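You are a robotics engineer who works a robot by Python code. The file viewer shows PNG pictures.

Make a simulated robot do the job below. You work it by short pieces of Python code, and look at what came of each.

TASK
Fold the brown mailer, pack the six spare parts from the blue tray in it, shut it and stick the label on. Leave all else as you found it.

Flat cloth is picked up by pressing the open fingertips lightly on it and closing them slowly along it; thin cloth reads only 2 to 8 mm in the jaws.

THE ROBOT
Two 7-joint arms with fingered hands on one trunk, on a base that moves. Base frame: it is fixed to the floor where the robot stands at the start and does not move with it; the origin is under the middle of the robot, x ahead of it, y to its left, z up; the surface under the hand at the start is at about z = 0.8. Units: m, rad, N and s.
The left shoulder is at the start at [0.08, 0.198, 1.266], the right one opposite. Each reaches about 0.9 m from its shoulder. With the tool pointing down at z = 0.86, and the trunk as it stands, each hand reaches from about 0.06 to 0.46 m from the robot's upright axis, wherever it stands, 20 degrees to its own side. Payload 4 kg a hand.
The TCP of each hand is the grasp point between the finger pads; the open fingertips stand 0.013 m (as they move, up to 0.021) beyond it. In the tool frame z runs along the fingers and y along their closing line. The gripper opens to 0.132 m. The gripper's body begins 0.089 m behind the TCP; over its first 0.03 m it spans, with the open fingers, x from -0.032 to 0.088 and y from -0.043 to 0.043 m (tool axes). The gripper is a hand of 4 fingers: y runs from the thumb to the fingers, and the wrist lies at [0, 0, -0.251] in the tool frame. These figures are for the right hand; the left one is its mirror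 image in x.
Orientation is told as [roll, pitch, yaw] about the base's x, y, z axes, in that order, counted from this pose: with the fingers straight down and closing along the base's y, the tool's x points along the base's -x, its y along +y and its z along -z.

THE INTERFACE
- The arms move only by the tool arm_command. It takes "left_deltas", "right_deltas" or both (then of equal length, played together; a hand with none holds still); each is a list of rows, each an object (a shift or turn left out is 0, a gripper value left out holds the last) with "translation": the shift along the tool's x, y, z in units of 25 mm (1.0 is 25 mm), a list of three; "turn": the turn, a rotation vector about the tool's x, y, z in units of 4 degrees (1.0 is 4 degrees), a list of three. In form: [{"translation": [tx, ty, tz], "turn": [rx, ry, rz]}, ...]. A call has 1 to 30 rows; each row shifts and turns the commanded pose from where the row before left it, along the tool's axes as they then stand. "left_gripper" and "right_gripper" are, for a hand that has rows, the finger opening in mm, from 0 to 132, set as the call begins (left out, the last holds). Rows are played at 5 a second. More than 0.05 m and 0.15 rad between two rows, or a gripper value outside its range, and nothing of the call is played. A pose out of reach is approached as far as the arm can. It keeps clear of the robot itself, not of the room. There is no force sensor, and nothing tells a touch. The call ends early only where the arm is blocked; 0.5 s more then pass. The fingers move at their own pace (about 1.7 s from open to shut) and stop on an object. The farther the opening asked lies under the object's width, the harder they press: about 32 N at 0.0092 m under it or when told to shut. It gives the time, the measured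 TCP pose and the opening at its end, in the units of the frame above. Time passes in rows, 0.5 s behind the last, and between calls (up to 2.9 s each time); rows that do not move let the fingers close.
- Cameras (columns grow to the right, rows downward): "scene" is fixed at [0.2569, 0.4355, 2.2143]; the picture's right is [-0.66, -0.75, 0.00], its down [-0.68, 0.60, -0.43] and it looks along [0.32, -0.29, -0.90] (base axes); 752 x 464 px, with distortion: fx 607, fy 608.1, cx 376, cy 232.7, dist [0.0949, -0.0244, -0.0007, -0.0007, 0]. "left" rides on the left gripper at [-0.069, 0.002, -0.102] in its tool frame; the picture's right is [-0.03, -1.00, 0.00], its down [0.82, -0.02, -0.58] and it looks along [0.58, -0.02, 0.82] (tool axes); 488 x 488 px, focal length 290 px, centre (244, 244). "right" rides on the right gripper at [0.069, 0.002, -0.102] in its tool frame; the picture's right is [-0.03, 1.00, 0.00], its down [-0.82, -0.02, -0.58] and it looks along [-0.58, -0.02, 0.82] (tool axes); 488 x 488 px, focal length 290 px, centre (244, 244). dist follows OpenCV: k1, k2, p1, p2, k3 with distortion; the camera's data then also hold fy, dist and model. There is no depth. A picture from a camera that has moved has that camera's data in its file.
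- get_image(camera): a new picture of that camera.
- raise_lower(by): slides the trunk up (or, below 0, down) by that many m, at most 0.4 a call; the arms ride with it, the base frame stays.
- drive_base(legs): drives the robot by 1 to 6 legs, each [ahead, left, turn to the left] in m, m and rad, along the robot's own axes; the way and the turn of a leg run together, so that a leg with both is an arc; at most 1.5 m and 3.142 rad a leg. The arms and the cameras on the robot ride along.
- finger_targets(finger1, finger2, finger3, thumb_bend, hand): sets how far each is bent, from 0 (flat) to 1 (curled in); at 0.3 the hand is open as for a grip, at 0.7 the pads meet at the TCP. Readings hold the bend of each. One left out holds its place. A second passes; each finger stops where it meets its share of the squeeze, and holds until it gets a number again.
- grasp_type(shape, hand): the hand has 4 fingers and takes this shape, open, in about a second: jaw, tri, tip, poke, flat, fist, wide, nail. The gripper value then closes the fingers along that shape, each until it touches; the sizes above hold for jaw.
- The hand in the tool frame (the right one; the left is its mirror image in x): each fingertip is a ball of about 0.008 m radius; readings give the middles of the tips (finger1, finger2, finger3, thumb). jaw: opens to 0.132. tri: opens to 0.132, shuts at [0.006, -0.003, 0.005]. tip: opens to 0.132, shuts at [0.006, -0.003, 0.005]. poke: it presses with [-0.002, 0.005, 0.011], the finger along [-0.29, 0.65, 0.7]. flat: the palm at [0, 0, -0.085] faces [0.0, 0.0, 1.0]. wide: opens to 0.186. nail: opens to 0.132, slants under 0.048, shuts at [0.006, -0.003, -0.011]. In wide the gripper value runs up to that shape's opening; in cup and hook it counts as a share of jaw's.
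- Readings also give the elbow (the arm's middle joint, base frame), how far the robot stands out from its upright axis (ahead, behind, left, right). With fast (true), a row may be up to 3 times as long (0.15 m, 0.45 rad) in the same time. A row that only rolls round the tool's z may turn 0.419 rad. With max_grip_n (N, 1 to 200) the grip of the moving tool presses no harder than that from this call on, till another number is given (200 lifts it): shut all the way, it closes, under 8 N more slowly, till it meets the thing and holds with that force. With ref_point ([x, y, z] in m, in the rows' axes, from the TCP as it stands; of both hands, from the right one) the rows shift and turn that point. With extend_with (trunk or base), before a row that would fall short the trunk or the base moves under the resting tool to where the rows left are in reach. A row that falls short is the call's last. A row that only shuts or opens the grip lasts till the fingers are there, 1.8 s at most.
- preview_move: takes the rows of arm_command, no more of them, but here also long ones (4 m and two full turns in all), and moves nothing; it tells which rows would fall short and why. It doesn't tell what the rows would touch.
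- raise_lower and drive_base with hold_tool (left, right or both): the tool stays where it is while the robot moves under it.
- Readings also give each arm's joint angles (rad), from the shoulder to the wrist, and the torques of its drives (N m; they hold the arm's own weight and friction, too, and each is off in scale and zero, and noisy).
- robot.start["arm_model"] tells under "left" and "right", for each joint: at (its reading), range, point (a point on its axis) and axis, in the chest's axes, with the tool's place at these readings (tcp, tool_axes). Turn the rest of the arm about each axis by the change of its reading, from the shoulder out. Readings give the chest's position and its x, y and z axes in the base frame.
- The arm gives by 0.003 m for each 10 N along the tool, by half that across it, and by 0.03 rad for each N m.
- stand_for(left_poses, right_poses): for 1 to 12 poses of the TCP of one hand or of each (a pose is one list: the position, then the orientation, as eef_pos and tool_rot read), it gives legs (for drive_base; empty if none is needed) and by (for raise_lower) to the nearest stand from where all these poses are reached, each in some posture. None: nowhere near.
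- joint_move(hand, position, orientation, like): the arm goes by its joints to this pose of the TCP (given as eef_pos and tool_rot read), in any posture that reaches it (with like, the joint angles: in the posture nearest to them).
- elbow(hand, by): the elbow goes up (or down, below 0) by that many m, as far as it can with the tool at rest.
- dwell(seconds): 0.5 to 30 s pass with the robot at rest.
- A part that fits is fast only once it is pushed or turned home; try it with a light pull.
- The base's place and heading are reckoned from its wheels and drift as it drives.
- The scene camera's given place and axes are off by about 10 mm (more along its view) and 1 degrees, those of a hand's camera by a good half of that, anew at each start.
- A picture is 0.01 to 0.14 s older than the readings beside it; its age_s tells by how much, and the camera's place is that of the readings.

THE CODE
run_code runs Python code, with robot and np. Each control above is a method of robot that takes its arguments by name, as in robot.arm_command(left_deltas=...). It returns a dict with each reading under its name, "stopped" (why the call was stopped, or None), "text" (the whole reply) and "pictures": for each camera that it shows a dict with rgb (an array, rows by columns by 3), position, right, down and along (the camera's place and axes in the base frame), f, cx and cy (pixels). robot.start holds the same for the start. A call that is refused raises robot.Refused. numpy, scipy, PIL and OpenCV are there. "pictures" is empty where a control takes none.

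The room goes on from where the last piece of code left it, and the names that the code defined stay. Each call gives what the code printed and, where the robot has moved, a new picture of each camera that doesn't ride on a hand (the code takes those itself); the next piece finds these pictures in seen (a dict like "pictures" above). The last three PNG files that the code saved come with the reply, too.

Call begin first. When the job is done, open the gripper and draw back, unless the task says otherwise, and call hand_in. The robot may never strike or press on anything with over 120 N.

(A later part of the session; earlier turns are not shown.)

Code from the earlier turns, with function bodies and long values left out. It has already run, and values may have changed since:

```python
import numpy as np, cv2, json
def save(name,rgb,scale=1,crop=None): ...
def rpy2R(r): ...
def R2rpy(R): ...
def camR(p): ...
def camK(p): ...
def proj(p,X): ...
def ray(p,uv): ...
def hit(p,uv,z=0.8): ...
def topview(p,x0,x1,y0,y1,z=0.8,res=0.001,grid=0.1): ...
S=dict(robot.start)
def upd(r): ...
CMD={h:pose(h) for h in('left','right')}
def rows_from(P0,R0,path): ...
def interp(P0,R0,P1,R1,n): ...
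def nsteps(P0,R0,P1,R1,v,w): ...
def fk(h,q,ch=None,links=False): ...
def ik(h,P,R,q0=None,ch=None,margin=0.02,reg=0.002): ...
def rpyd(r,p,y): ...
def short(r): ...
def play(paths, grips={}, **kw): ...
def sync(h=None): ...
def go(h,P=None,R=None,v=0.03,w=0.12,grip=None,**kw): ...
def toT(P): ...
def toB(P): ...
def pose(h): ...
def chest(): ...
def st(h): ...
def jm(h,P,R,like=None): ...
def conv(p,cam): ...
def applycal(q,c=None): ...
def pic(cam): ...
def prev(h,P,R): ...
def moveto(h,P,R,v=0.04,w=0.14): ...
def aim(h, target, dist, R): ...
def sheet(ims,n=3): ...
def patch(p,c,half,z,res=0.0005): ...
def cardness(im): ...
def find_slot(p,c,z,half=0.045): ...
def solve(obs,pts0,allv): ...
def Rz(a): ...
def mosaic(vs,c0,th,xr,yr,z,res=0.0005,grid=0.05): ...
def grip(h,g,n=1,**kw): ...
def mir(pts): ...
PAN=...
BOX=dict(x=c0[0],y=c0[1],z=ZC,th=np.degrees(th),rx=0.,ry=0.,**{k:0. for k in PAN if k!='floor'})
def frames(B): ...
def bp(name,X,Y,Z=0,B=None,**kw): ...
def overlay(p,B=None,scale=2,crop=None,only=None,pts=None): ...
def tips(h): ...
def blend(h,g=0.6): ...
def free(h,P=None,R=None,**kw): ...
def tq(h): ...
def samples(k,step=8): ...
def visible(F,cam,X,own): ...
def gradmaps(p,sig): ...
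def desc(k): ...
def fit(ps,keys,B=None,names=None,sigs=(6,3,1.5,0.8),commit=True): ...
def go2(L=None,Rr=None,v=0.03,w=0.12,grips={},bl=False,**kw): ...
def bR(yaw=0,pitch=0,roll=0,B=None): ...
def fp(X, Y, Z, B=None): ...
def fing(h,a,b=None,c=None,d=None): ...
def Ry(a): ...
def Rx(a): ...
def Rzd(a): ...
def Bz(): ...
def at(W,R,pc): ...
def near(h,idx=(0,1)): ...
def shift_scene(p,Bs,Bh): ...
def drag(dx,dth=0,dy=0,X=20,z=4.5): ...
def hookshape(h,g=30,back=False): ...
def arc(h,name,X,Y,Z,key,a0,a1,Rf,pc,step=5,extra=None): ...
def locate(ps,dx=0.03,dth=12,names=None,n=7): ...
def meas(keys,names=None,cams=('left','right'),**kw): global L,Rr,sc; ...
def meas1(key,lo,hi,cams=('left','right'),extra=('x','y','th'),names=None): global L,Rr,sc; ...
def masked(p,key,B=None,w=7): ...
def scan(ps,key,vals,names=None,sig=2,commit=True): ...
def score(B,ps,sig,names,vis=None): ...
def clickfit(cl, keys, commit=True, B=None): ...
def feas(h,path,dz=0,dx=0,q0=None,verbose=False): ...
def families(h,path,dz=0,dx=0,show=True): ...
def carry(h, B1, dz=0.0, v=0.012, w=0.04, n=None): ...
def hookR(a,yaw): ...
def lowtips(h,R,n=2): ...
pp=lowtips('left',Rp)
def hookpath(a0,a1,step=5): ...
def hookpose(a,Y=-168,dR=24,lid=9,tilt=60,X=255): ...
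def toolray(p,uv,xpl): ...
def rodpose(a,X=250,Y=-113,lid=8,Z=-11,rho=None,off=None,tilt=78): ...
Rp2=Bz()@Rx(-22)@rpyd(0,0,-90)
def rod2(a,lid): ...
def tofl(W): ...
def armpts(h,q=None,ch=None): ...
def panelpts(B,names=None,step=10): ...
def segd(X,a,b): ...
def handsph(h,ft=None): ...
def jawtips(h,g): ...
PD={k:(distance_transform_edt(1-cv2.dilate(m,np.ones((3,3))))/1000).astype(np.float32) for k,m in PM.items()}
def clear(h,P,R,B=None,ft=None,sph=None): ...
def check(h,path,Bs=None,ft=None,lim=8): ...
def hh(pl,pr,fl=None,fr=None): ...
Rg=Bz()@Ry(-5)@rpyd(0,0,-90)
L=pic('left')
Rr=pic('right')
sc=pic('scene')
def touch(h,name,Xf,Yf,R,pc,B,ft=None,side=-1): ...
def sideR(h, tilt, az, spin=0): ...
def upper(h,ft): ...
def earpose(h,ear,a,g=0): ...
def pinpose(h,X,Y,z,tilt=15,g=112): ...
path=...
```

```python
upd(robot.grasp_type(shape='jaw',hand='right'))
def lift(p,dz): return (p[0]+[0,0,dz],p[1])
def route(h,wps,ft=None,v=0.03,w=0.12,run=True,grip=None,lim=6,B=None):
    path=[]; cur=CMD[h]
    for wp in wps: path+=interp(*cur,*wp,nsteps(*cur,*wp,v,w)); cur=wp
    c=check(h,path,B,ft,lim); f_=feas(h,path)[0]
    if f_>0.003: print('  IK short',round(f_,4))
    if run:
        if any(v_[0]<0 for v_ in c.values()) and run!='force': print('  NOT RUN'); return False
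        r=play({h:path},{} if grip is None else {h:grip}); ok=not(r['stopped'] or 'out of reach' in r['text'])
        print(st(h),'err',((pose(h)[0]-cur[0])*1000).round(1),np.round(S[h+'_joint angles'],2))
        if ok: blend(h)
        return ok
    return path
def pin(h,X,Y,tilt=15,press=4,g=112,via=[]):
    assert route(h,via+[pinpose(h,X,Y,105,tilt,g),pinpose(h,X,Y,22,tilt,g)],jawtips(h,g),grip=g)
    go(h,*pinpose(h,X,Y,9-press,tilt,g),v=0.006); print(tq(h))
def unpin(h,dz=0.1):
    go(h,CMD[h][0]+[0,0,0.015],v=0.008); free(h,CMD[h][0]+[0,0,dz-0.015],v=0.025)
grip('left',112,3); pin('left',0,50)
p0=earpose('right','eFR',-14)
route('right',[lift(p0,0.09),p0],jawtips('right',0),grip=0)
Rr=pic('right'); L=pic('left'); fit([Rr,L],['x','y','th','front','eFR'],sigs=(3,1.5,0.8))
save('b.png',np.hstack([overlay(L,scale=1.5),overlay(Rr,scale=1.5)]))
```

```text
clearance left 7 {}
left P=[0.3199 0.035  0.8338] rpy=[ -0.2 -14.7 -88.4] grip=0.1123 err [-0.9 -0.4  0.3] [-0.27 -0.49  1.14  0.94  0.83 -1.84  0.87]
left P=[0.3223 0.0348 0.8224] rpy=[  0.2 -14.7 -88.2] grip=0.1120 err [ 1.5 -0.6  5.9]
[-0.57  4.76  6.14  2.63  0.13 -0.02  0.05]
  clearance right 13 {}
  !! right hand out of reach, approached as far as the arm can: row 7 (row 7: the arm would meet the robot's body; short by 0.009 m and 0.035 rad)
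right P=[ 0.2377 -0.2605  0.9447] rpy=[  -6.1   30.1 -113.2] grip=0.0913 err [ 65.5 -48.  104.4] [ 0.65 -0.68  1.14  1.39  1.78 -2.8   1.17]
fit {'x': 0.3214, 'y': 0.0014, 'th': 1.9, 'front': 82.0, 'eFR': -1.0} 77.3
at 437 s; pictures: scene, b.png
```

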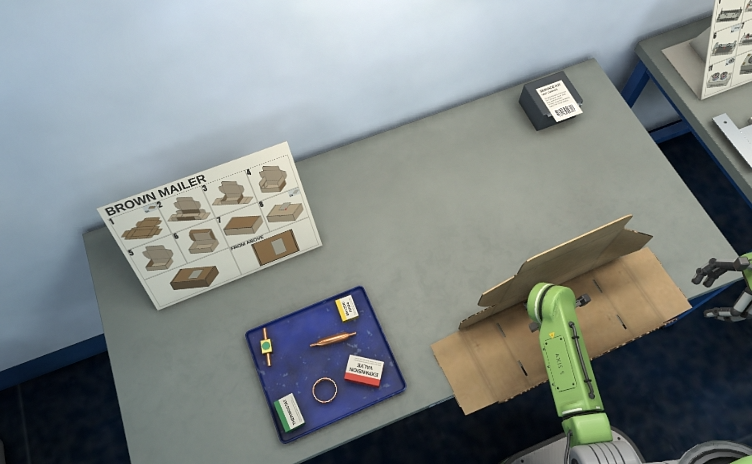

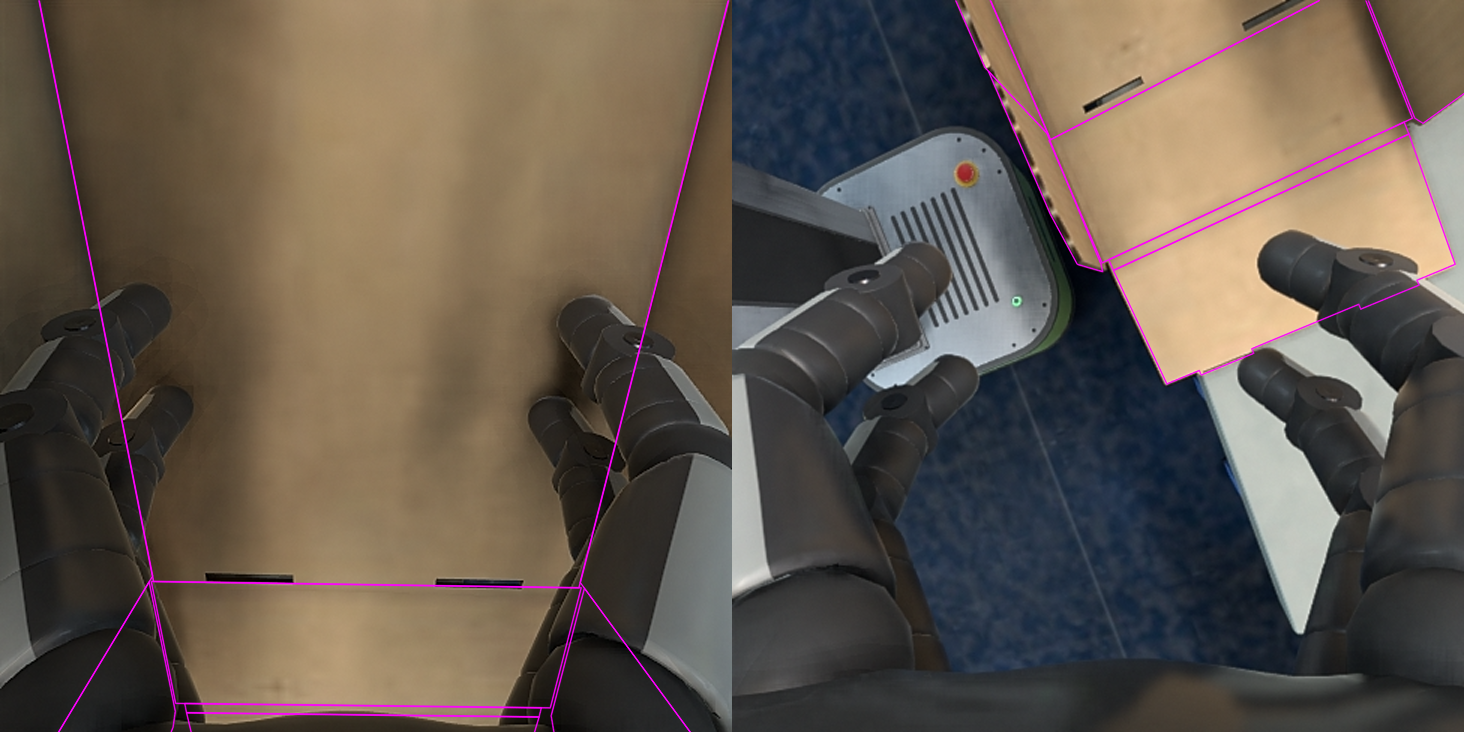

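```python
upd(robot.dwell(seconds=1.0)); print(S['right_grip_width'],S['right_shape'],S['right_bend'])
def preview(h,path):
    P0,R0=CMD[h]
    if len(path)>30: path=[path[i] for i in np.unique(np.linspace(0,len(path)-1,30).round().astype(int))]
    t=robot.preview_move(**{h+'_deltas':rows_from(P0,R0,path)})['text'].split('\n')[0]
    ok='every row is in reach' in t
    if not ok: print('  PREVIEW',t[:260])
    return ok
def route(h,wps,ft=None,v=0.03,w=0.12,run=True,grip=None,lim=6,B=None):
    path=[]; cur=CMD[h]
    for wp in wps: path+=interp(*cur,*wp,nsteps(*cur,*wp,v,w)); cur=wp
    c=check(h,path,B,ft,lim); pv=preview(h,path)
    if run:
        if not pv or (any(v_[0]<0 for v_ in c.values()) and run!='force'): print('  NOT RUN'); return False
        r=play({h:path},{} if grip is None else {h:grip}); ok=not(r['stopped'] or 'out of reach' in r['text'])
        print(st(h),'err',((pose(h)[0]-cur[0])*1000).round(1),np.round(S[h+'_joint angles'],2))
        if ok: blend(h)
        return ok
    return path
def earpose(h,ear,a,g=0):
    s_=-1 if h=='right' else 1; u=np.clip(a/128,0,1.1); ft=jawtips(h,g)
    if ear[1]=='B': R=sideR(h,40,-3-24*u); X=142
    else: R=sideR(h,12+13*u,10+8*u); X=-142
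    return touch(h,ear,X,s_*204,R,upper(h,ft),{**BOX,ear:a},ft)
A=np.arange(-14,133,6); path=[earpose('right','eFR',a) for a in A]
check('right',path,[{**BOX,'eFR':a} for a in A],jawtips('right',0)); print(hh(CMD['left'],path[-1],None,jawtips('right',0)))
route('right',[lift(path[0],0.07)]+path,jawtips('right',0),run=False); 0
```

```text
0.0 jaw [0.71, 0.72, 0.71, 0.7]
  clearance right 25 {'eFR': (-2, 'mid1', 0)}
(75, 'cam', 'cam')
  clearance right 33 {'eFR': (-9, 'dist0', 12)}
at 439 s; pictures: scene
```

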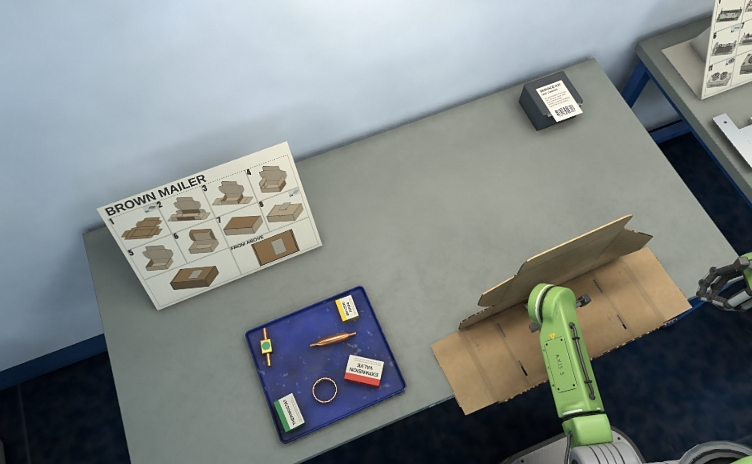

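```python
def earfold(h,ear,a0,a1,back=72):
    A=list(np.arange(a0,a1-2,5))+[a1]; p=[earpose(h,ear,a) for a in A]
    if not preview(h,p): return False
    play({h:p}); t=tq(h); pk=pic(h)
    play({h:[earpose(h,ear,a) for a in list(np.arange(a1-8,back,-9))+[back]]})
    global L,Rr
    q=pic(h); scan([q],ear,np.arange(50,125,1.)); fit([q],['x','y','th',PAN[ear][0],ear],sigs=(1.5,0.8))
    save('b.png',np.hstack([overlay(pk,{**BOX,ear:a1},scale=1.5),overlay(q,scale=1.5)])); return q
if route('right',[lift(path[0],0.07),path[0]]): Rr=earfold('right','eFR',-10,120,back=60)
```

```text
clearance right 9 {}
right P=[ 0.1745 -0.2143  0.8465] rpy=[  0.1  12.1 -77.9] grip=0.0000 err [ 2.4 -1.3  2.4] [ 0.3  -0.56  0.38  1.96  1.11 -2.42  0.46]
eFR peaks [(75.0, np.float64(6.7)), (77.0, np.float64(3.7)), (59.0, np.float64(1.8))]
fit {'x': 0.3198, 'y': -0.0002, 'th': 1.9, 'front': 84.5, 'eFR': 76.7} 35.0
at 450 s; pictures: scene, b.png
```

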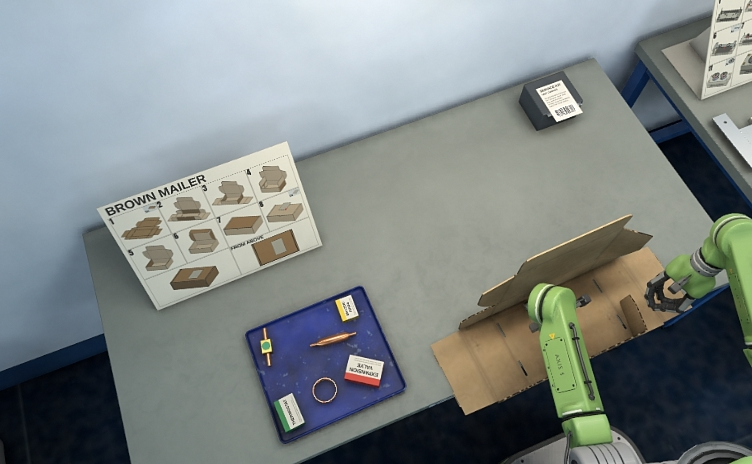

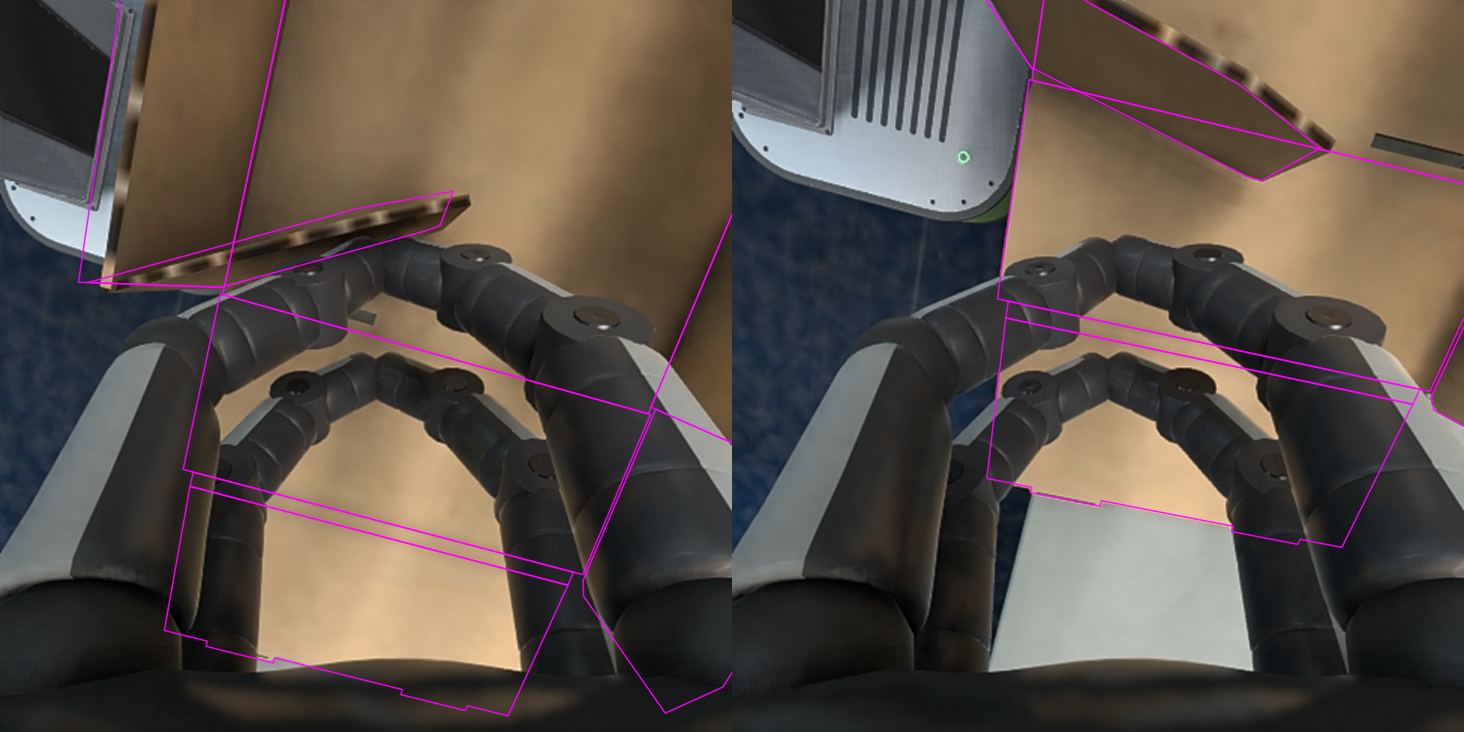

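```python
BOX.update(x=0.321,y=0.0005)
Rr=earfold('right','eFR',70,135,back=76)
```

```text
eFR peaks [(87.0, np.float64(6.2)), (89.0, np.float64(5.6)), (73.0, np.float64(3.2))]
fit {'x': 0.3193, 'y': 0.0009, 'th': 2.6, 'front': 85.9, 'eFR': 87.0} 43.1
at 455 s; pictures: scene, b.png
```

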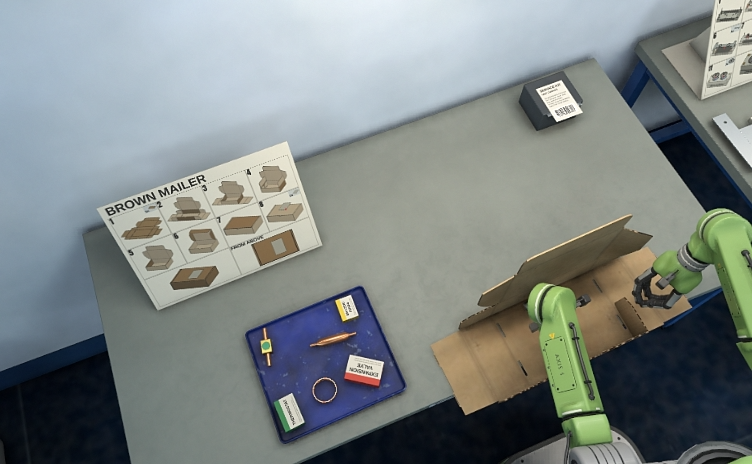

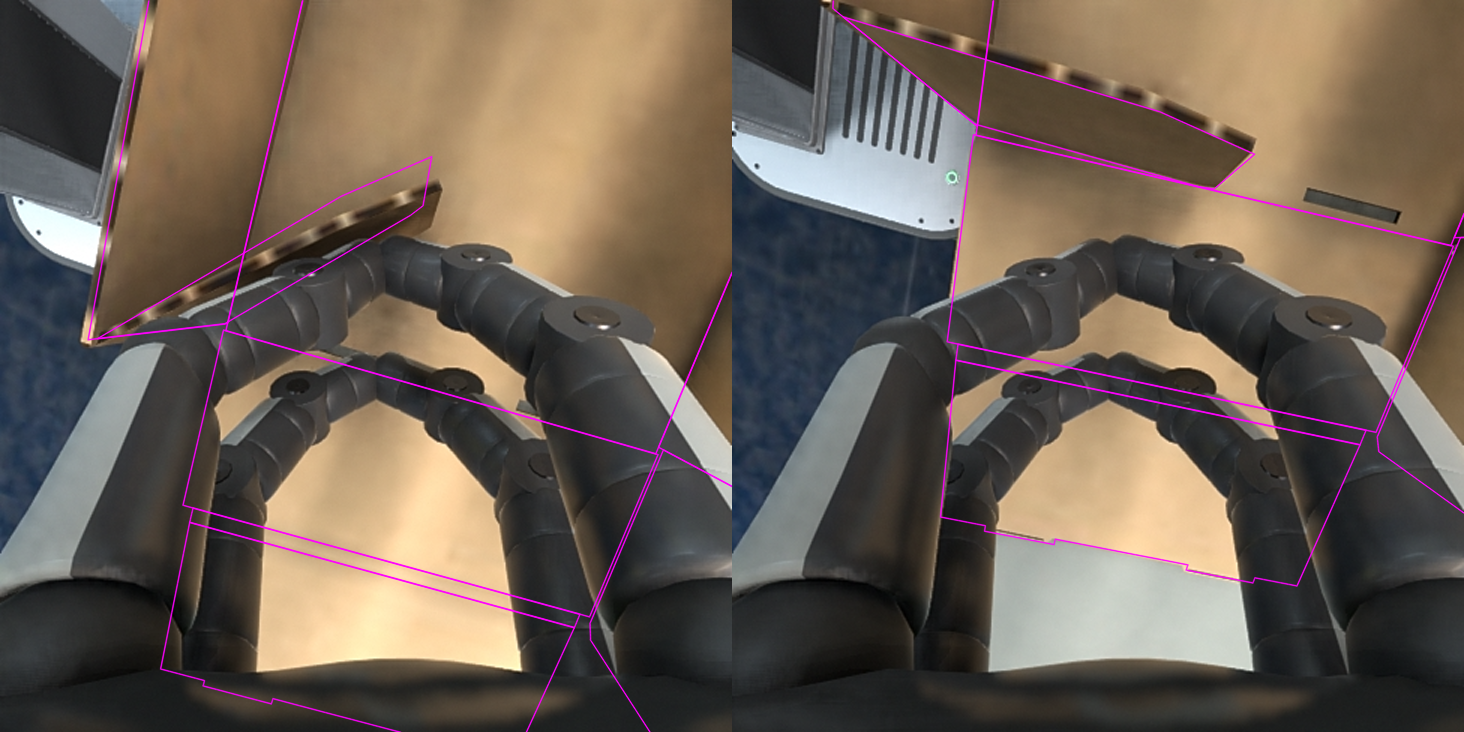

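```python
BOX.update(x=0.3205,y=0.0005,th=2.2)
Rr=earfold('right','eFR',82,140,back=78)
A=np.arange(-14,141,7); path=[earpose('right','eBR',a) for a in A]
check('right',path,[{**BOX,'eBR':a} for a in A],jawtips('right',0)); print(hh(CMD['left'],path[-1]))
out=(fp(0,-275,60),path[0][1]); out2=(fp(140,-270,50),path[0][1])
p_=route('right',[out,out2]+path,run=False)
```

```text
eFR peaks [(94.0, np.float64(8.9)), (75.0, np.float64(3.1)), (71.0, np.float64(3.0))]
fit {'x': 0.3204, 'y': 0.0007, 'th': 2.2, 'front': 85.9, 'eFR': 93.5} 43.9
  clearance right 23 {'eFR': (-10, 'mid2', 20), 'eBR': (0, 'mid3', 0)}
(80, 'cam', 'mid3')
  clearance right 34 {'eFR': (-10, 'mid2', 31), 'eBR': (-9, 'dist3', 15)}
at 460 s; pictures: scene, b.png
```

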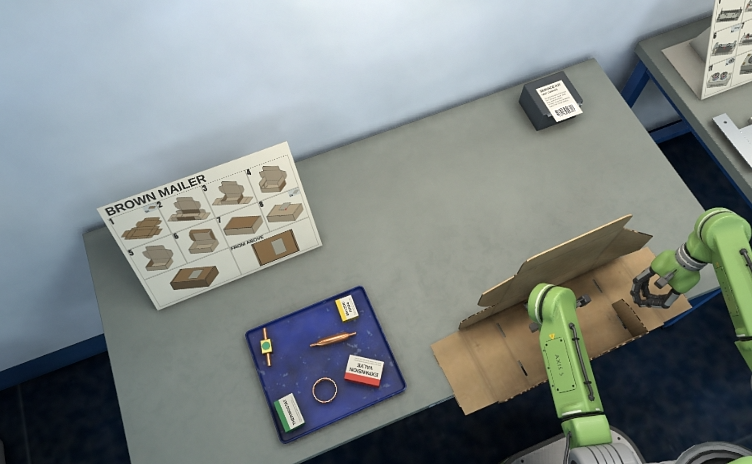

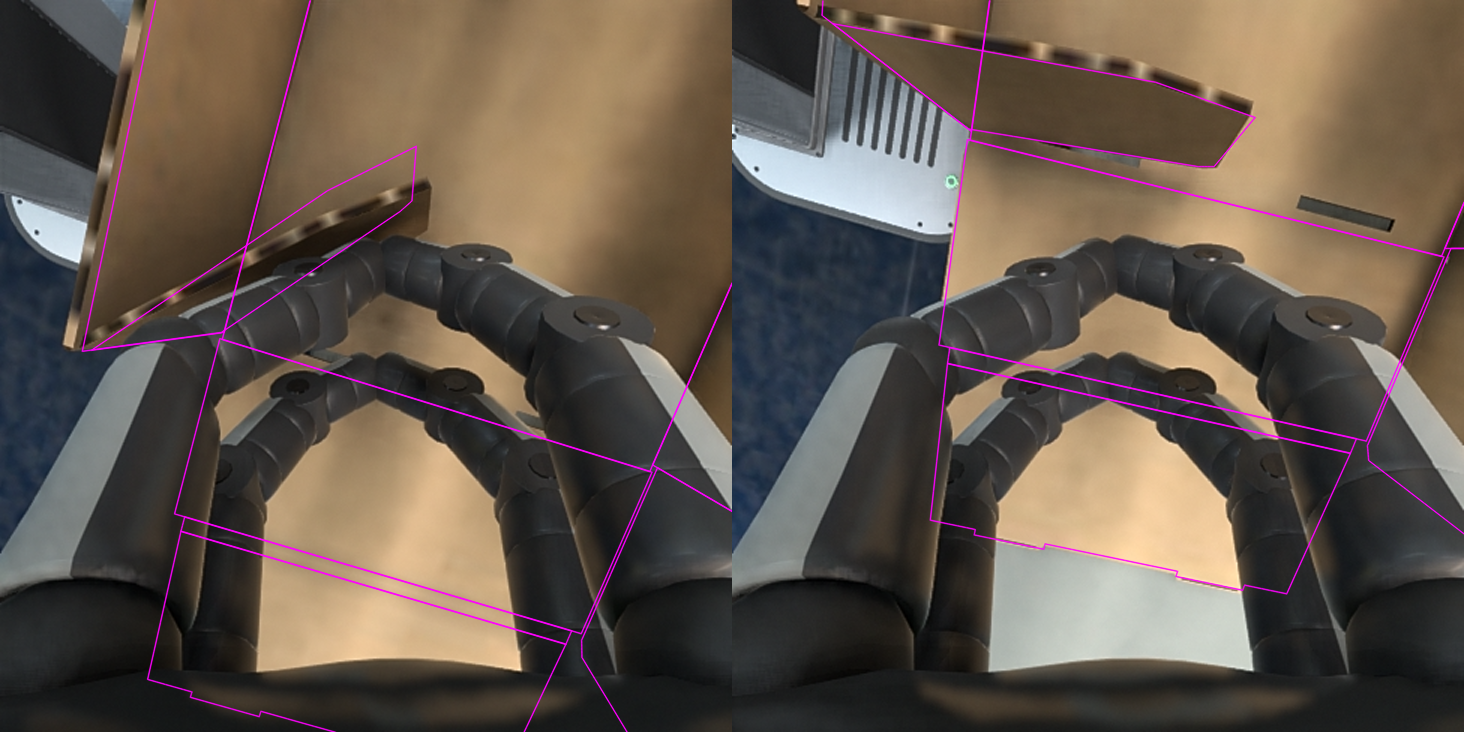

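```python
ft0=jawtips('right',0); res_=[]
for tilt in(10,20,30,40):
  for az in(-70,-50,-30,-10):
    for spin in(-30,0,30):
      for r_ in(198,206):
        w=99
        for a in(110,138):
            R=sideR('right',tilt,az,spin); B_={**BOX,'eBR':a}; P,_=touch('right','eBR',144,-r_,R,upper('right',ft0),B_,ft0); c=clear('right',P,R,B_,ft0)
            w=min(w,min(v[0] for k,v in c.items() if k!='eBR'))
        res_.append((w,tilt,az,spin,r_,c['eBR'][1]))
res_.sort(reverse=True); print(res_[:14])
```

```text
[(3, 20, -30, 0, 206, 'dist0'), (2, 10, -30, 0, 206, 'dist0'), (2, 10, -30, 0, 198, 'dist0'), (0, 30, -30, 0, 206, 'tip0'), (0, 20, -30, 0, 198, 'dist0'), (-1, 30, -30, 30, 198, 'dist0'), (-1, 20, -10, -30, 206, 'tip0'), (-1, 10, -50, 30, 198, 'dist0'), (-1, 10, -70, 30, 198, 'dist0'), (-2, 40, -30, 30, 198, 'tip0'), (-2, 20, -30, 30, 198, 'dist0'), (-2, 20, -50, 30, 206, 'dist0'), (-2, 10, -10, -30, 206, 'dist0'), (-2, 10, -10, -30, 198, 'dist0')]
at 460 s; pictures: none, as the robot has not moved
```

```python
def earpose(h,ear,a,g=0):
    s_=-1 if h=='right' else 1; u=np.clip(a/128,0,1.1); ft=jawtips(h,g)
    if ear[1]=='B': R=sideR(h,np.interp(a,[60,110],[40,21]),np.interp(a,[0,100],[-3,-30])); X=144; r_=206
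    else: R=sideR(h,12+13*u,10+8*u); X=-142; r_=204
    return touch(h,ear,X,s_*r_,R,upper(h,ft),{**BOX,ear:a},ft)
A=np.arange(-14,141,7); path=[earpose('right','eBR',a) for a in A]
check('right',path,[{**BOX,'eBR':a} for a in A],jawtips('right',0)); print(hh(CMD['left'],path[-1]))
out=(fp(0,-275,60),path[0][1]); out2=(fp(140,-270,50),path[0][1])
if route('right',[out,out2,path[0]]): Rr=earfold('right','eBR',-10,134,back=72)
```

```text
clearance right 23 {'eFR': (-9, 'dist2', 19), 'eBR': (0, 'mid3', 0)}
(58, 'cam', 'cam')
  clearance right 11 {}
right P=[ 0.4779 -0.2056  0.8423] rpy=[ -0.4  40.4 -91. ] grip=0.0000 err [ 0.9 -1.1 -2.6] [ 0.32  0.63  0.13  0.59  1.3  -1.95  0.26]
eBR peaks [(87.0, np.float64(6.7)), (85.0, np.float64(6.1)), (75.0, np.float64(2.9))]
fit {'x': 0.3211, 'y': -0.0003, 'th': 1.0, 'back': 89.3, 'eBR': 88.1} 40.4
at 471 s; pictures: scene, b.png
```

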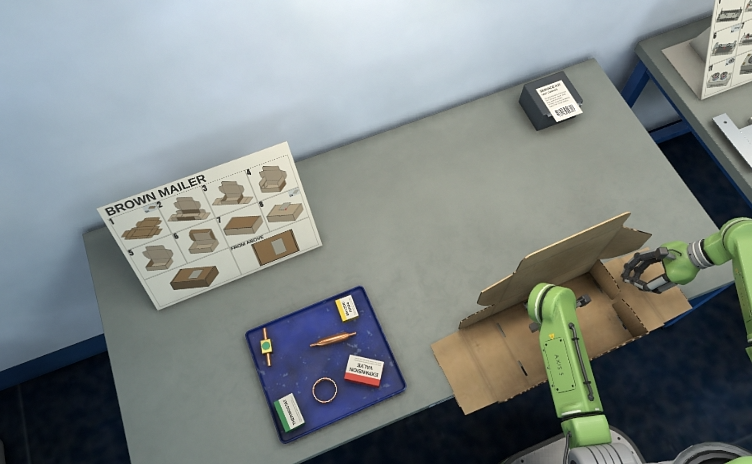

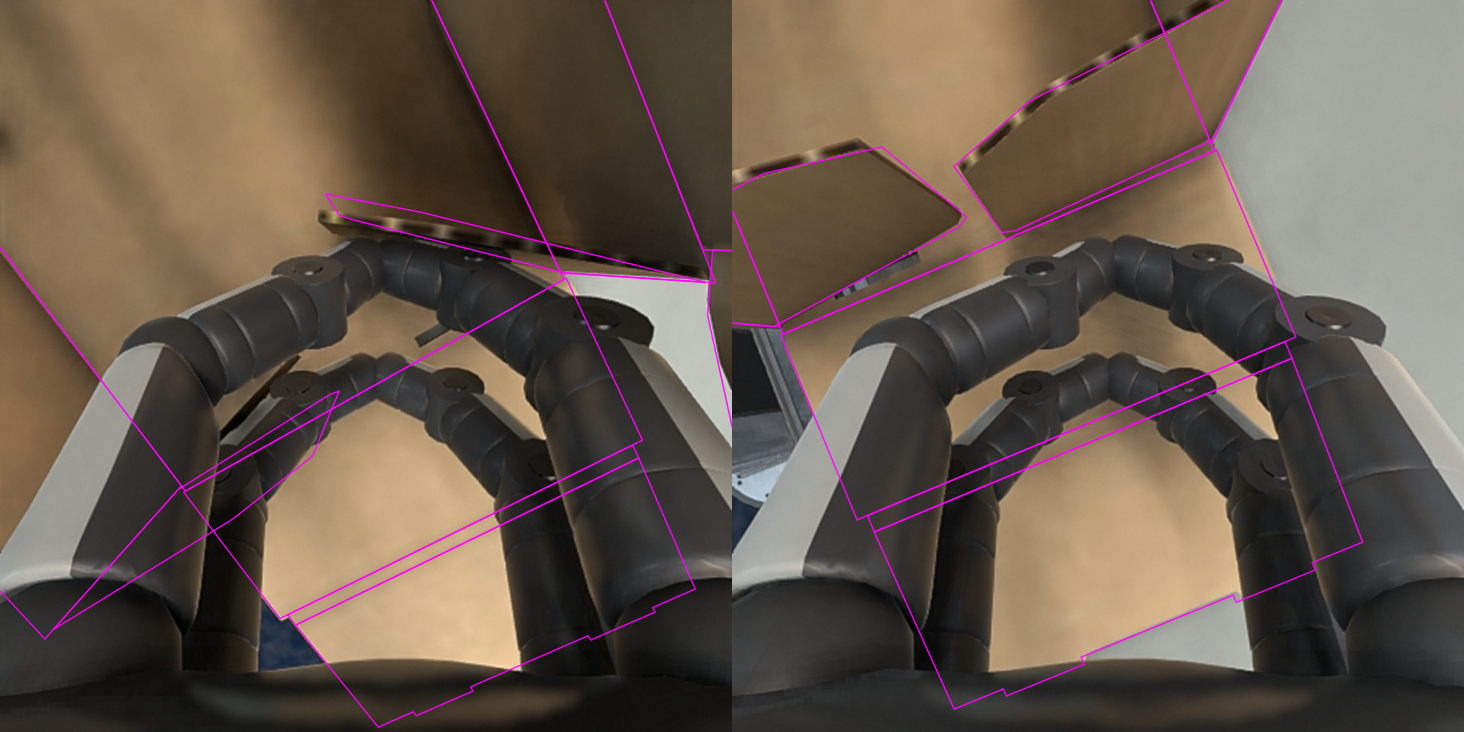

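```python
BOX.update(x=0.321,y=0.0,th=1.4)
Rr=earfold('right','eBR',80,137.5,back=72); scan([Rr],'eFR',np.arange(80,110,1.)); save('c.png',overlay(Rr,scale=1.5))
unpin('left',0.11)
ftl=jawtips('left',0)
p0=earpose('left','eFL',-14)
route('left',[lift(p0,0.08)],grip=0)
route('right',[(fp(0,-235,125),sideR('right',25,-10))])
grip('right',112,6); pin('right',-3,-45)
```

```text
eBR peaks [(93.0, np.float64(7.0)), (73.0, np.float64(2.8)), (81.0, np.float64(2.4))]
fit {'x': 0.3203, 'y': 0.0006, 'th': 1.3, 'back': 90.9, 'eBR': 94.9} 36.7
eFR peaks [(93.0, np.float64(5.0)), (99.0, np.float64(2.1)), (81.0, np.float64(1.1))]
left P=[0.3209 0.0352 0.8312] rpy=[  0.  -15.1 -88. ] grip=0.1130 err [ 0.2 -0.1 -0.3]
left P=[0.3238 0.0356 0.9276] rpy=[  0.1 -15.2 -88. ] grip=0.1131 err [3.1 0.3 1.1]
  clearance left 8 {}
  PREVIEW left hand would fall short: row 7, 8 (row 7: the arm would meet the robot's body; short by 0.031 m and 0.017 rad; the last pose is in reach with the trunk moved by 0.05 m; with extend_with the robot looks for a place from which the rows are in reach)
  NOT RUN
  clearance right 4 {}
right P=[ 0.3254 -0.2343  0.9257] rpy=[  0.1  25.2 -98.8] grip=0.0000 err [-0.2  0.  -1.3] [ 0.39 -0.36  0.96  1.3   1.5  -2.57  0.96]
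  clearance right 10 {'dR': (-10, 'prox0', 1)}
  NOT RUN
Traceback (most recent call last):
  File "code80", line 9, in <module>
    grip('right',112,6); pin('right',-3,-45)
                         ~~~^^^^^^^^^^^^^^^^
  File "code73", line 17, in pin
    assert route(h,via+[pinpose(h,X,Y,105,tilt,g),pinpose(h,X,Y,22,tilt,g)],jawtips(h,g),grip=g)
           ~~~~~^^^^^^^^^^^^^^^^^^^^^^^^^^^^^^^^^^^^^^^^^^^^^^^^^^^^^^^^^^^^^^^^^^^^^^^^^^^^^^^^
AssertionError
at 483 s; pictures: scene, b.png, c.png
```

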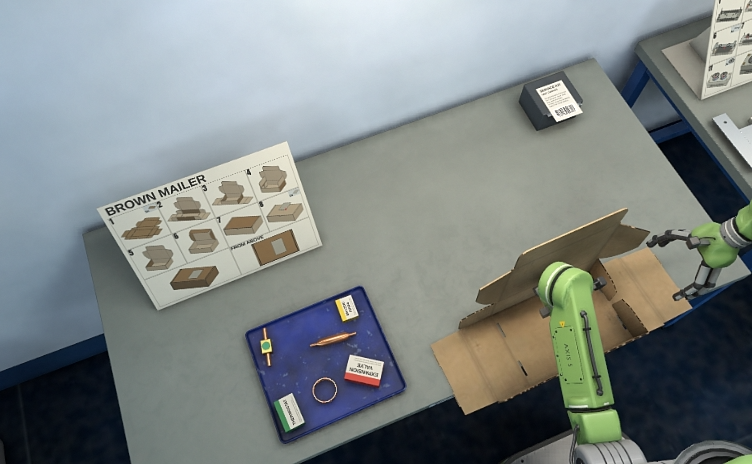

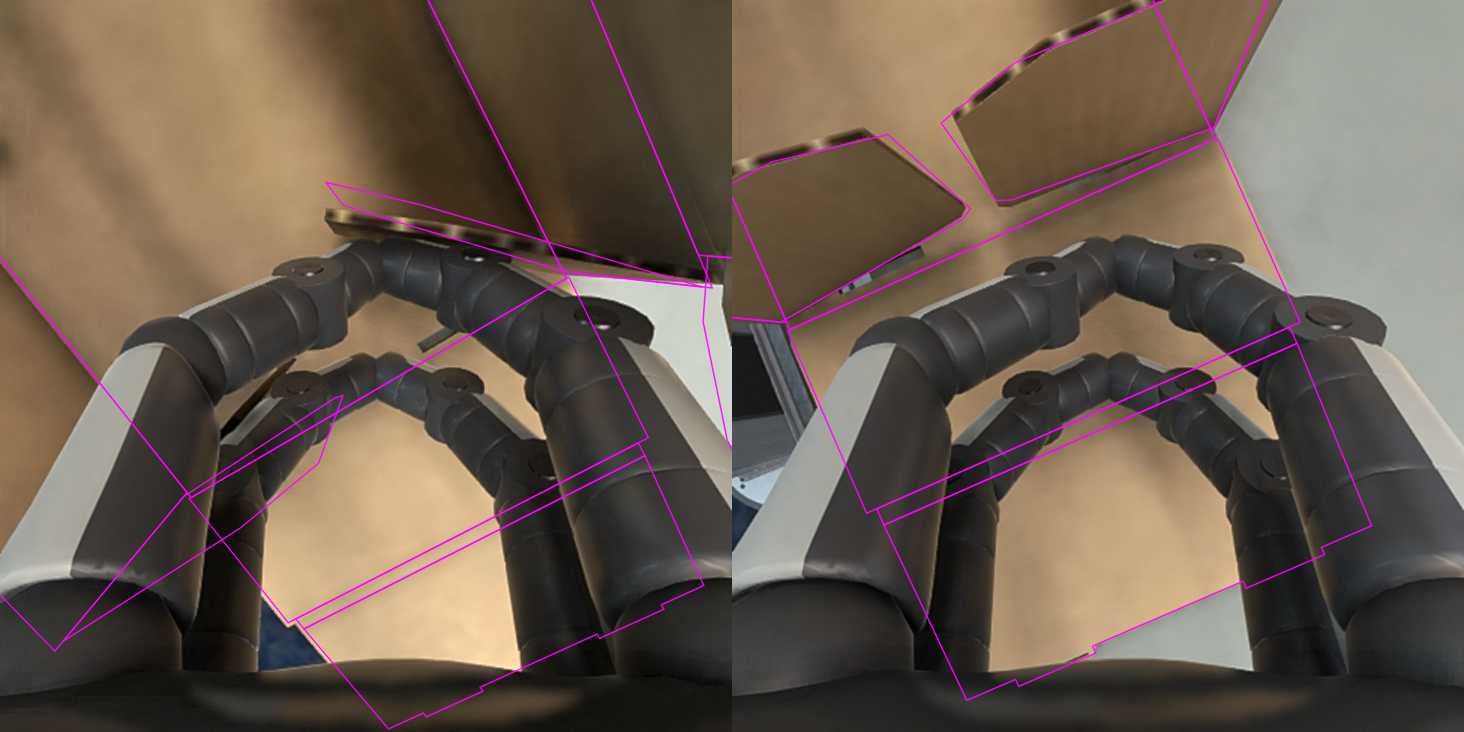

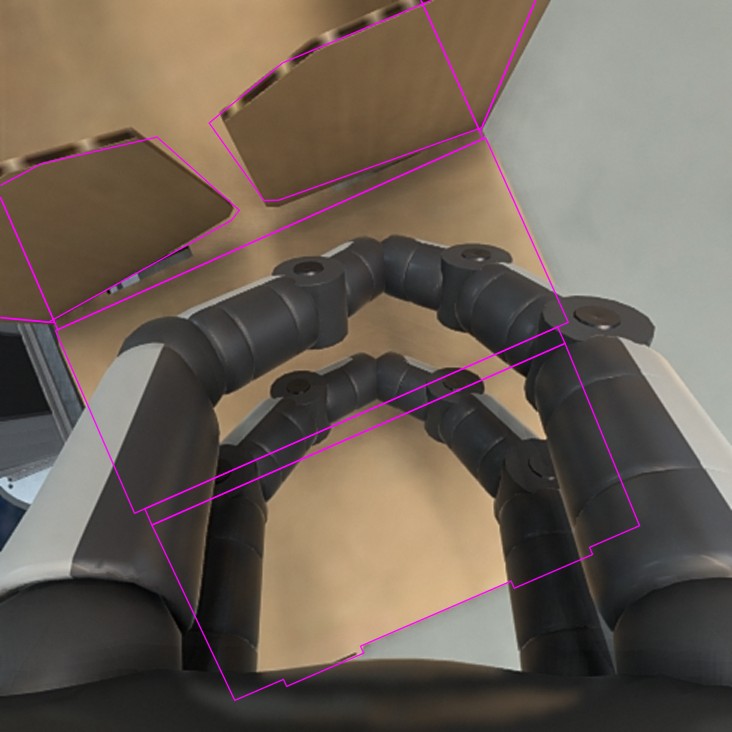

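```python
_route=route
def route(h,wps,ft=None,**kw):
    o='left' if h=='right' else 'right'; path=[]; cur=CMD[h]
    for wp in wps: path+=interp(*cur,*wp,nsteps(*cur,*wp,0.03,0.12)); cur=wp
    d=min((hh(p,CMD[o],ft,None) if h=='left' else hh(CMD[o],p,None,ft)) for p in path)
    if d[0]<25: print('  hands',d)
    if d[0]<3: print('  NOT RUN'); return False
    return _route(h,wps,ft,**kw)
Rv=sideR('left',3,10)
ok=route('left',[(fp(-30,150,125),Rv),(fp(-150,205,110),Rv),(p0[0]+[0,0,0.01],sideR('left',6,10)),p0],ftl,grip=0)
if ok: pin('right',-3,-45,via=[(fp(-45,-215,125),sideR('right',18,-5)),pinpose('right',-45,-70,110)])
L=pic('left'); fit([L],['x','y','th','front','eFL'],sigs=(3,1.5,0.8)); save('b.png',overlay(L,scale=1.5))
```

```text
clearance left 12 {}
STOPPED: stopped in row 10 (left hand): the arm was blocked (arm near the robot's body); the commanded pose is now the measured one
  !! stopped in row 10 (left hand): the arm was blocked (arm near the robot's body); the commanded pose is now the measured one
left P=[0.1832 0.1951 0.9122] rpy=[  0.2  -3.2 -98.8] grip=0.0550 err [ 21.2 -11.1  63.6] [ 0.07 -1.02  1.14  1.79  1.02 -2.47  0.76]
fit {'x': 0.3188, 'y': 0.0011, 'th': 1.2, 'front': 84.9, 'eFL': -0.8} 23.1
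at 487 s; pictures: scene, b.png
```

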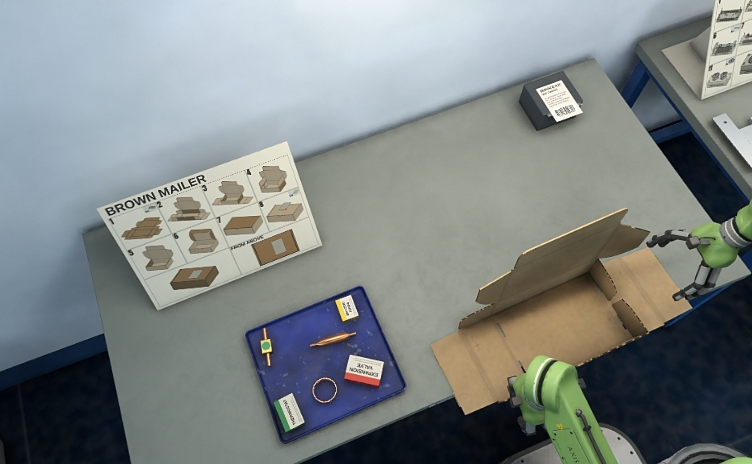

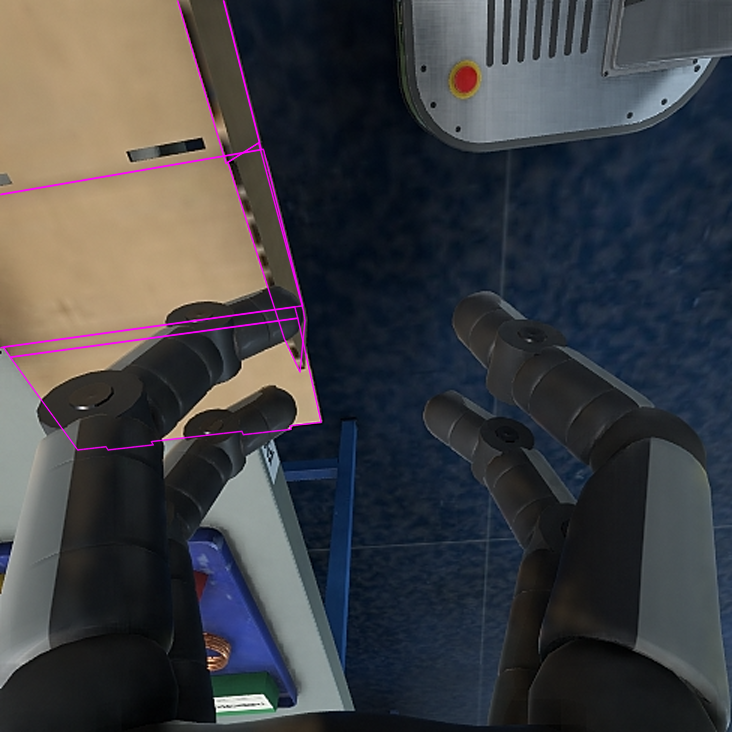

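```python
r=upd(robot.elbow(hand='left',by=-0.04)); short(r); sync('left'); print(S['left_joint angles'],st('left'))
grip('left',0,4); print(st('left'))
p0=earpose('left','eFL',-14)
ok=route('left',[(p0[0]+[0,0,0.04],sideR('left',6,10)),p0],ftl)
if ok: pin('right',-3,-45,via=[(fp(-45,-215,125),sideR('right',18,-5)),pinpose('right',-45,-70,110)])
L=pic('left'); fit([L],['x','y','th','front','eFL'],sigs=(3,1.5,0.8)); save('b.png',overlay(L,scale=1.5))
```

```text
[0.07, -1.025, 1.136, 1.794, 1.018, -2.466, 0.757] left P=[0.1827 0.1951 0.9125] rpy=[  0.3  -3.2 -98.8] grip=0.0000
left P=[0.1827 0.1951 0.9126] rpy=[  0.3  -3.2 -98.8] grip=0.0000
  clearance left 4 {}
STOPPED: stopped in row 2 (left hand): the arm was blocked (arm near the robot's body); the commanded pose is now the measured one
  !! stopped in row 2 (left hand): the arm was blocked (arm near the robot's body); the commanded pose is now the measured one
left P=[0.1827 0.1953 0.9122] rpy=[  0.2  -3.2 -98.8] grip=0.0000 err [ 22.5 -11.8  64.7] [ 0.07 -1.02  1.14  1.79  1.02 -2.46  0.76]
fit {'x': 0.3194, 'y': 0.0014, 'th': 1.5, 'front': 84.9, 'eFL': -0.0} 25.4
at 491 s; pictures: scene, b.png
```

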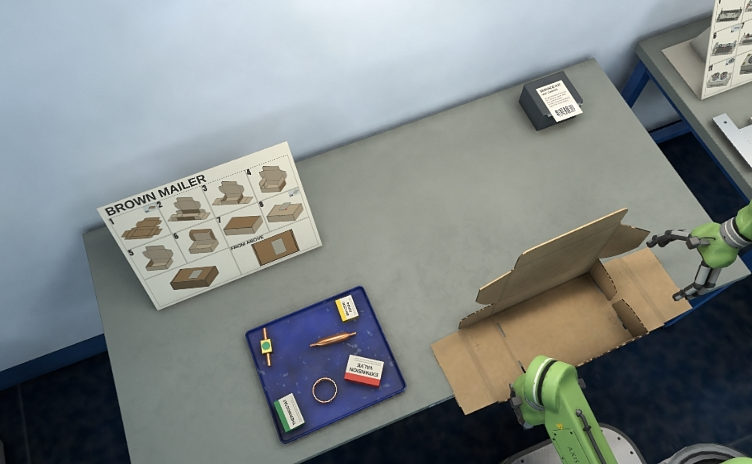

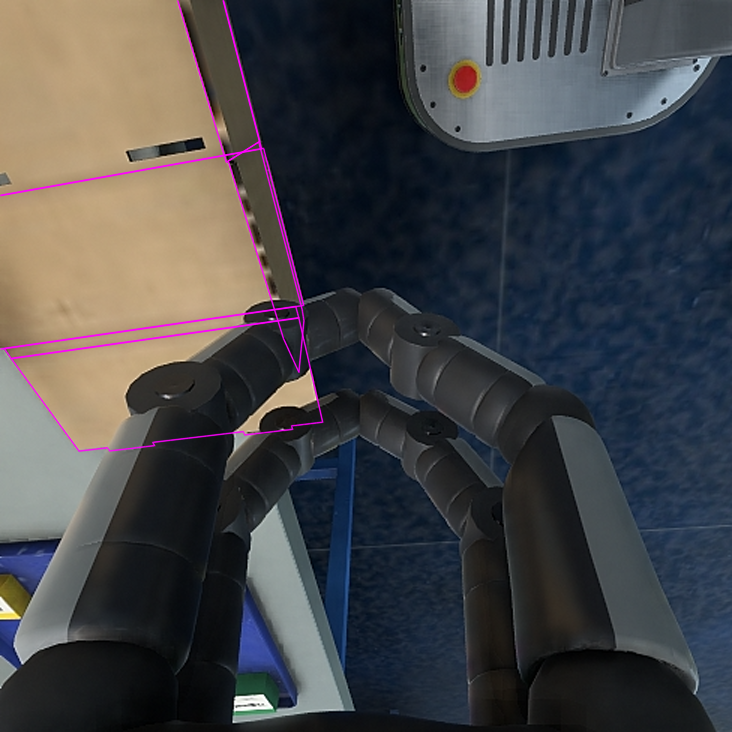

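```python
free('left',CMD['left'][0]+[0.08,0,0.005]); print(S['left_joint angles'],toT(S['left_elbow']))
r=upd(robot.elbow(hand='left',by=-0.05)); print([l for l in r['text'].split('\n') if 'elbow' in l]); sync('left'); print(S['left_joint angles'],toT(S['left_elbow']))
```

```text
left P=[0.2623 0.1943 0.9193] rpy=[  0.2  -3.2 -98.8] grip=0.0000 err [-0.3 -1.   2.1]
[0.049, -0.784, 1.262, 1.44, 1.037, -2.492, 0.799] [-0.0382  0.1951  1.1016]
['left_elbow: [0.0206, 0.1398, 1.0951]', 'right_elbow: [-0.0597, -0.2766, 1.09]']
[0.049, -0.773, 1.25, 1.454, 1.056, -2.517, 0.817] [-0.0356  0.1952  1.0951]
at 493 s; pictures: scene
```

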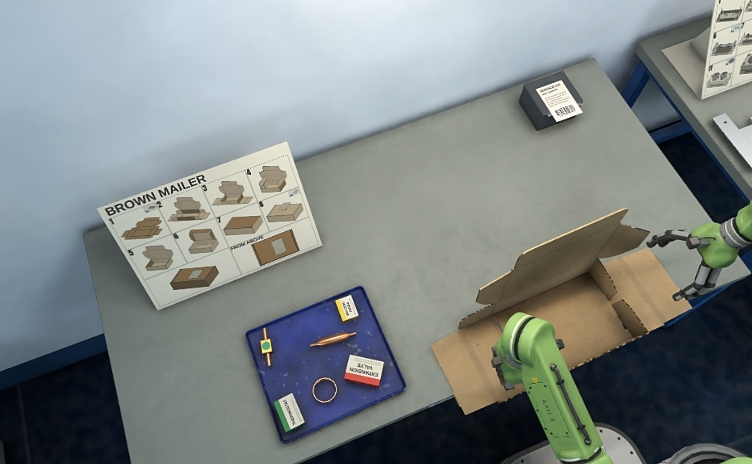

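```python
def posture(h,P,R,j3,q0=None):
    q=np.array(S[h+'_joint angles'] if q0 is None else q0,float); q,_,_=ik(h,P,R,q)
    for t in np.linspace(q[2],j3,12):
        q1=q.copy(); q1[2]=t; q1,ep,er=ik(h,P,R,q1,margin=0.08)
        if ep>0.001: break
        q=q1
    return q
def jmc(h,P,R,q,ft=None):
    q0=np.array(S[h+'_joint angles']); path=[fk(h,q0+(q-q0)*t) for t in np.linspace(0,1,12)]
    c=check(h,path,ft=ft,lim=15); print('  q',q.round(2),'zmin',min(p[0][2] for p in path).round(3))
    if any(v[0]<5 for v in c.values()): print('  NOT RUN'); return False
    jm(h,P,R,like=q); return True
P_,R_=fp(-70,275,95),sideR('left',5,10)
q=posture('left',P_,R_,0.0); q=posture('left',P_,R_,0.0,q); jmc('left',P_,R_,q)
ok=route('left',[(fp(-140,265,55),sideR('left',6,10)),earpose('left','eFL',-8)],ftl)
if ok: pin('right',-3,-45,via=[(fp(-45,-215,125),sideR('right',18,-5)),pinpose('right',-45,-70,110)])
L=pic('left'); fit([L],['x','y','th','front','eFL'],sigs=(3,1.5,0.8)); save('b.png',overlay(L,scale=1.5))
```

```text
clearance left 12 {}
  q [ 0.36 -0.53  0.84  1.69  1.29 -2.77  0.74] zmin 0.897
STOPPED: stopped (left hand): the arm was blocked (arm near the robot's body); the commanded pose is now the measured one
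  !! stopped (left hand): the arm was blocked (arm near the robot's body); the commanded pose is now the measured one
left P=[0.2605 0.2125 0.9131] rpy=[ -1.1  -0.7 -97.1] grip=0.0000 [0.073, -0.77, 1.253, 1.428, 0.997, -2.505, 0.799]
  clearance left 6 {}
STOPPED: stopped in row 2 (left hand): the arm was blocked (arm near the robot's body); the commanded pose is now the measured one
  !! stopped in row 2 (left hand): the arm was blocked (arm near the robot's body); the commanded pose is now the measured one
left P=[0.2563 0.215  0.9083] rpy=[ -1.4  -1.  -97.3] grip=0.0000 err [90.6  2.2 60.3] [ 0.09 -0.74  1.19  1.48  1.05 -2.57  0.83]
fit {'x': 0.3192, 'y': 0.0015, 'th': 1.3, 'front': 84.1, 'eFL': -0.2} 42.9
at 495 s; pictures: scene, b.png
```

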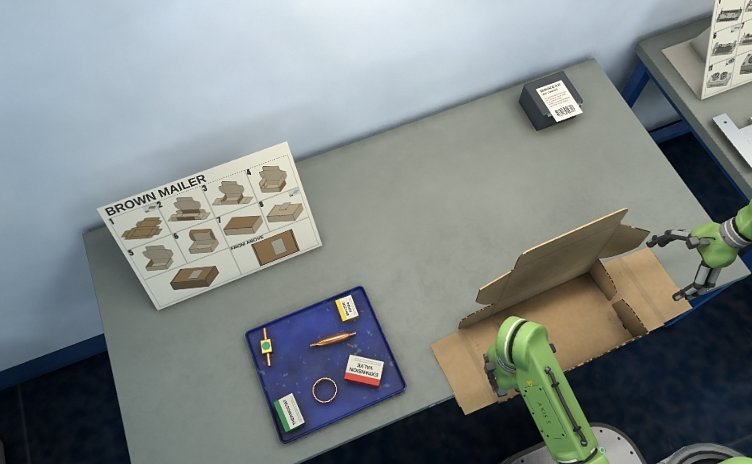

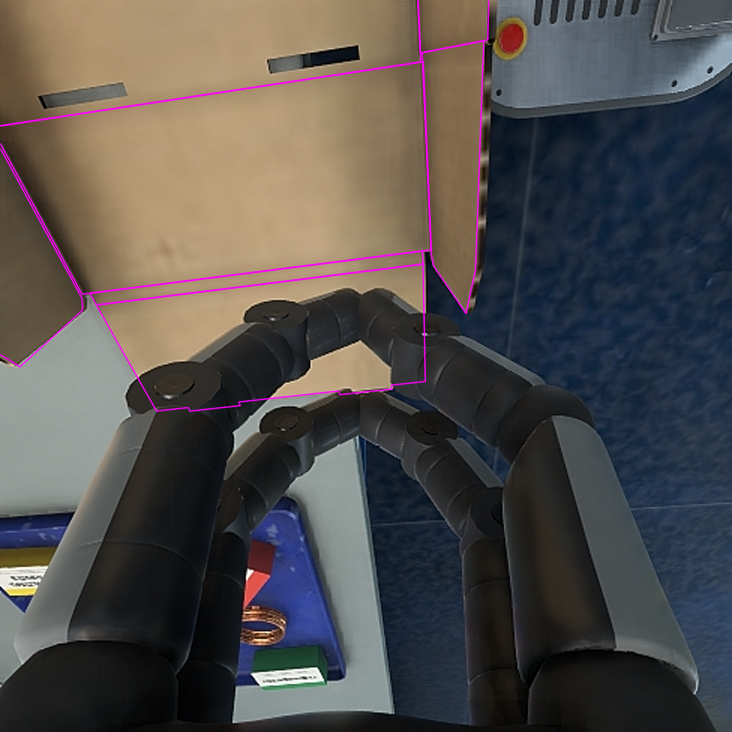

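```python
r=upd(robot.drive_base(legs=[[-0.07,0,0]])); short(r); sync(); print(chest()[0],st('left'),st('right'))
route('left',[(fp(-30,250,115),sideR('left',5,10))],ftl)
route('right',[(fp(-45,-225,125),sideR('right',18,-5))])
L=pic('left'); Rr=pic('right'); sc=pic('scene')
Bs=fit([sc],['x','y','th'],sigs=(3,1.5,0.8),commit=False)
Bh=fit([L,Rr],['x','y','th','front','back'],sigs=(4,2,1)); 
save('b.png',np.hstack([overlay(L,scale=1.5),overlay(Rr,scale=1.5)]))
```

```text
[-0.1821 -0.0022  1.3455] left P=[0.1809 0.2145 0.9098] rpy=[ -1.1  -1.  -97.2] grip=0.0000 right P=[ 0.2507 -0.235   0.9285] rpy=[  0.2  25.3 -98.9] grip=0.1110
  clearance left 4 {}
left P=[0.2893 0.2522 0.9145] rpy=[ -0.2  -5.  -98.6] grip=0.0000 err [ 5.7  1.4 -2.5] [ 0.2  -0.3   1.12  1.09  1.1  -2.53  0.69]
  clearance right 2 {}
right P=[ 0.2824 -0.2254  0.9237] rpy=[ -0.3  18.2 -94. ] grip=0.1110 err [ 3.3 -1.  -3.3] [ 0.26 -0.33  1.12  1.12  1.36 -2.56  0.95]
fit {'x': 0.3181, 'y': 0.0028, 'th': 1.4} 54.5
fit {'x': 0.3198, 'y': 0.0005, 'th': 1.6, 'front': 83.7, 'back': 88.9} 86.2
at 501 s; pictures: scene, b.png
```

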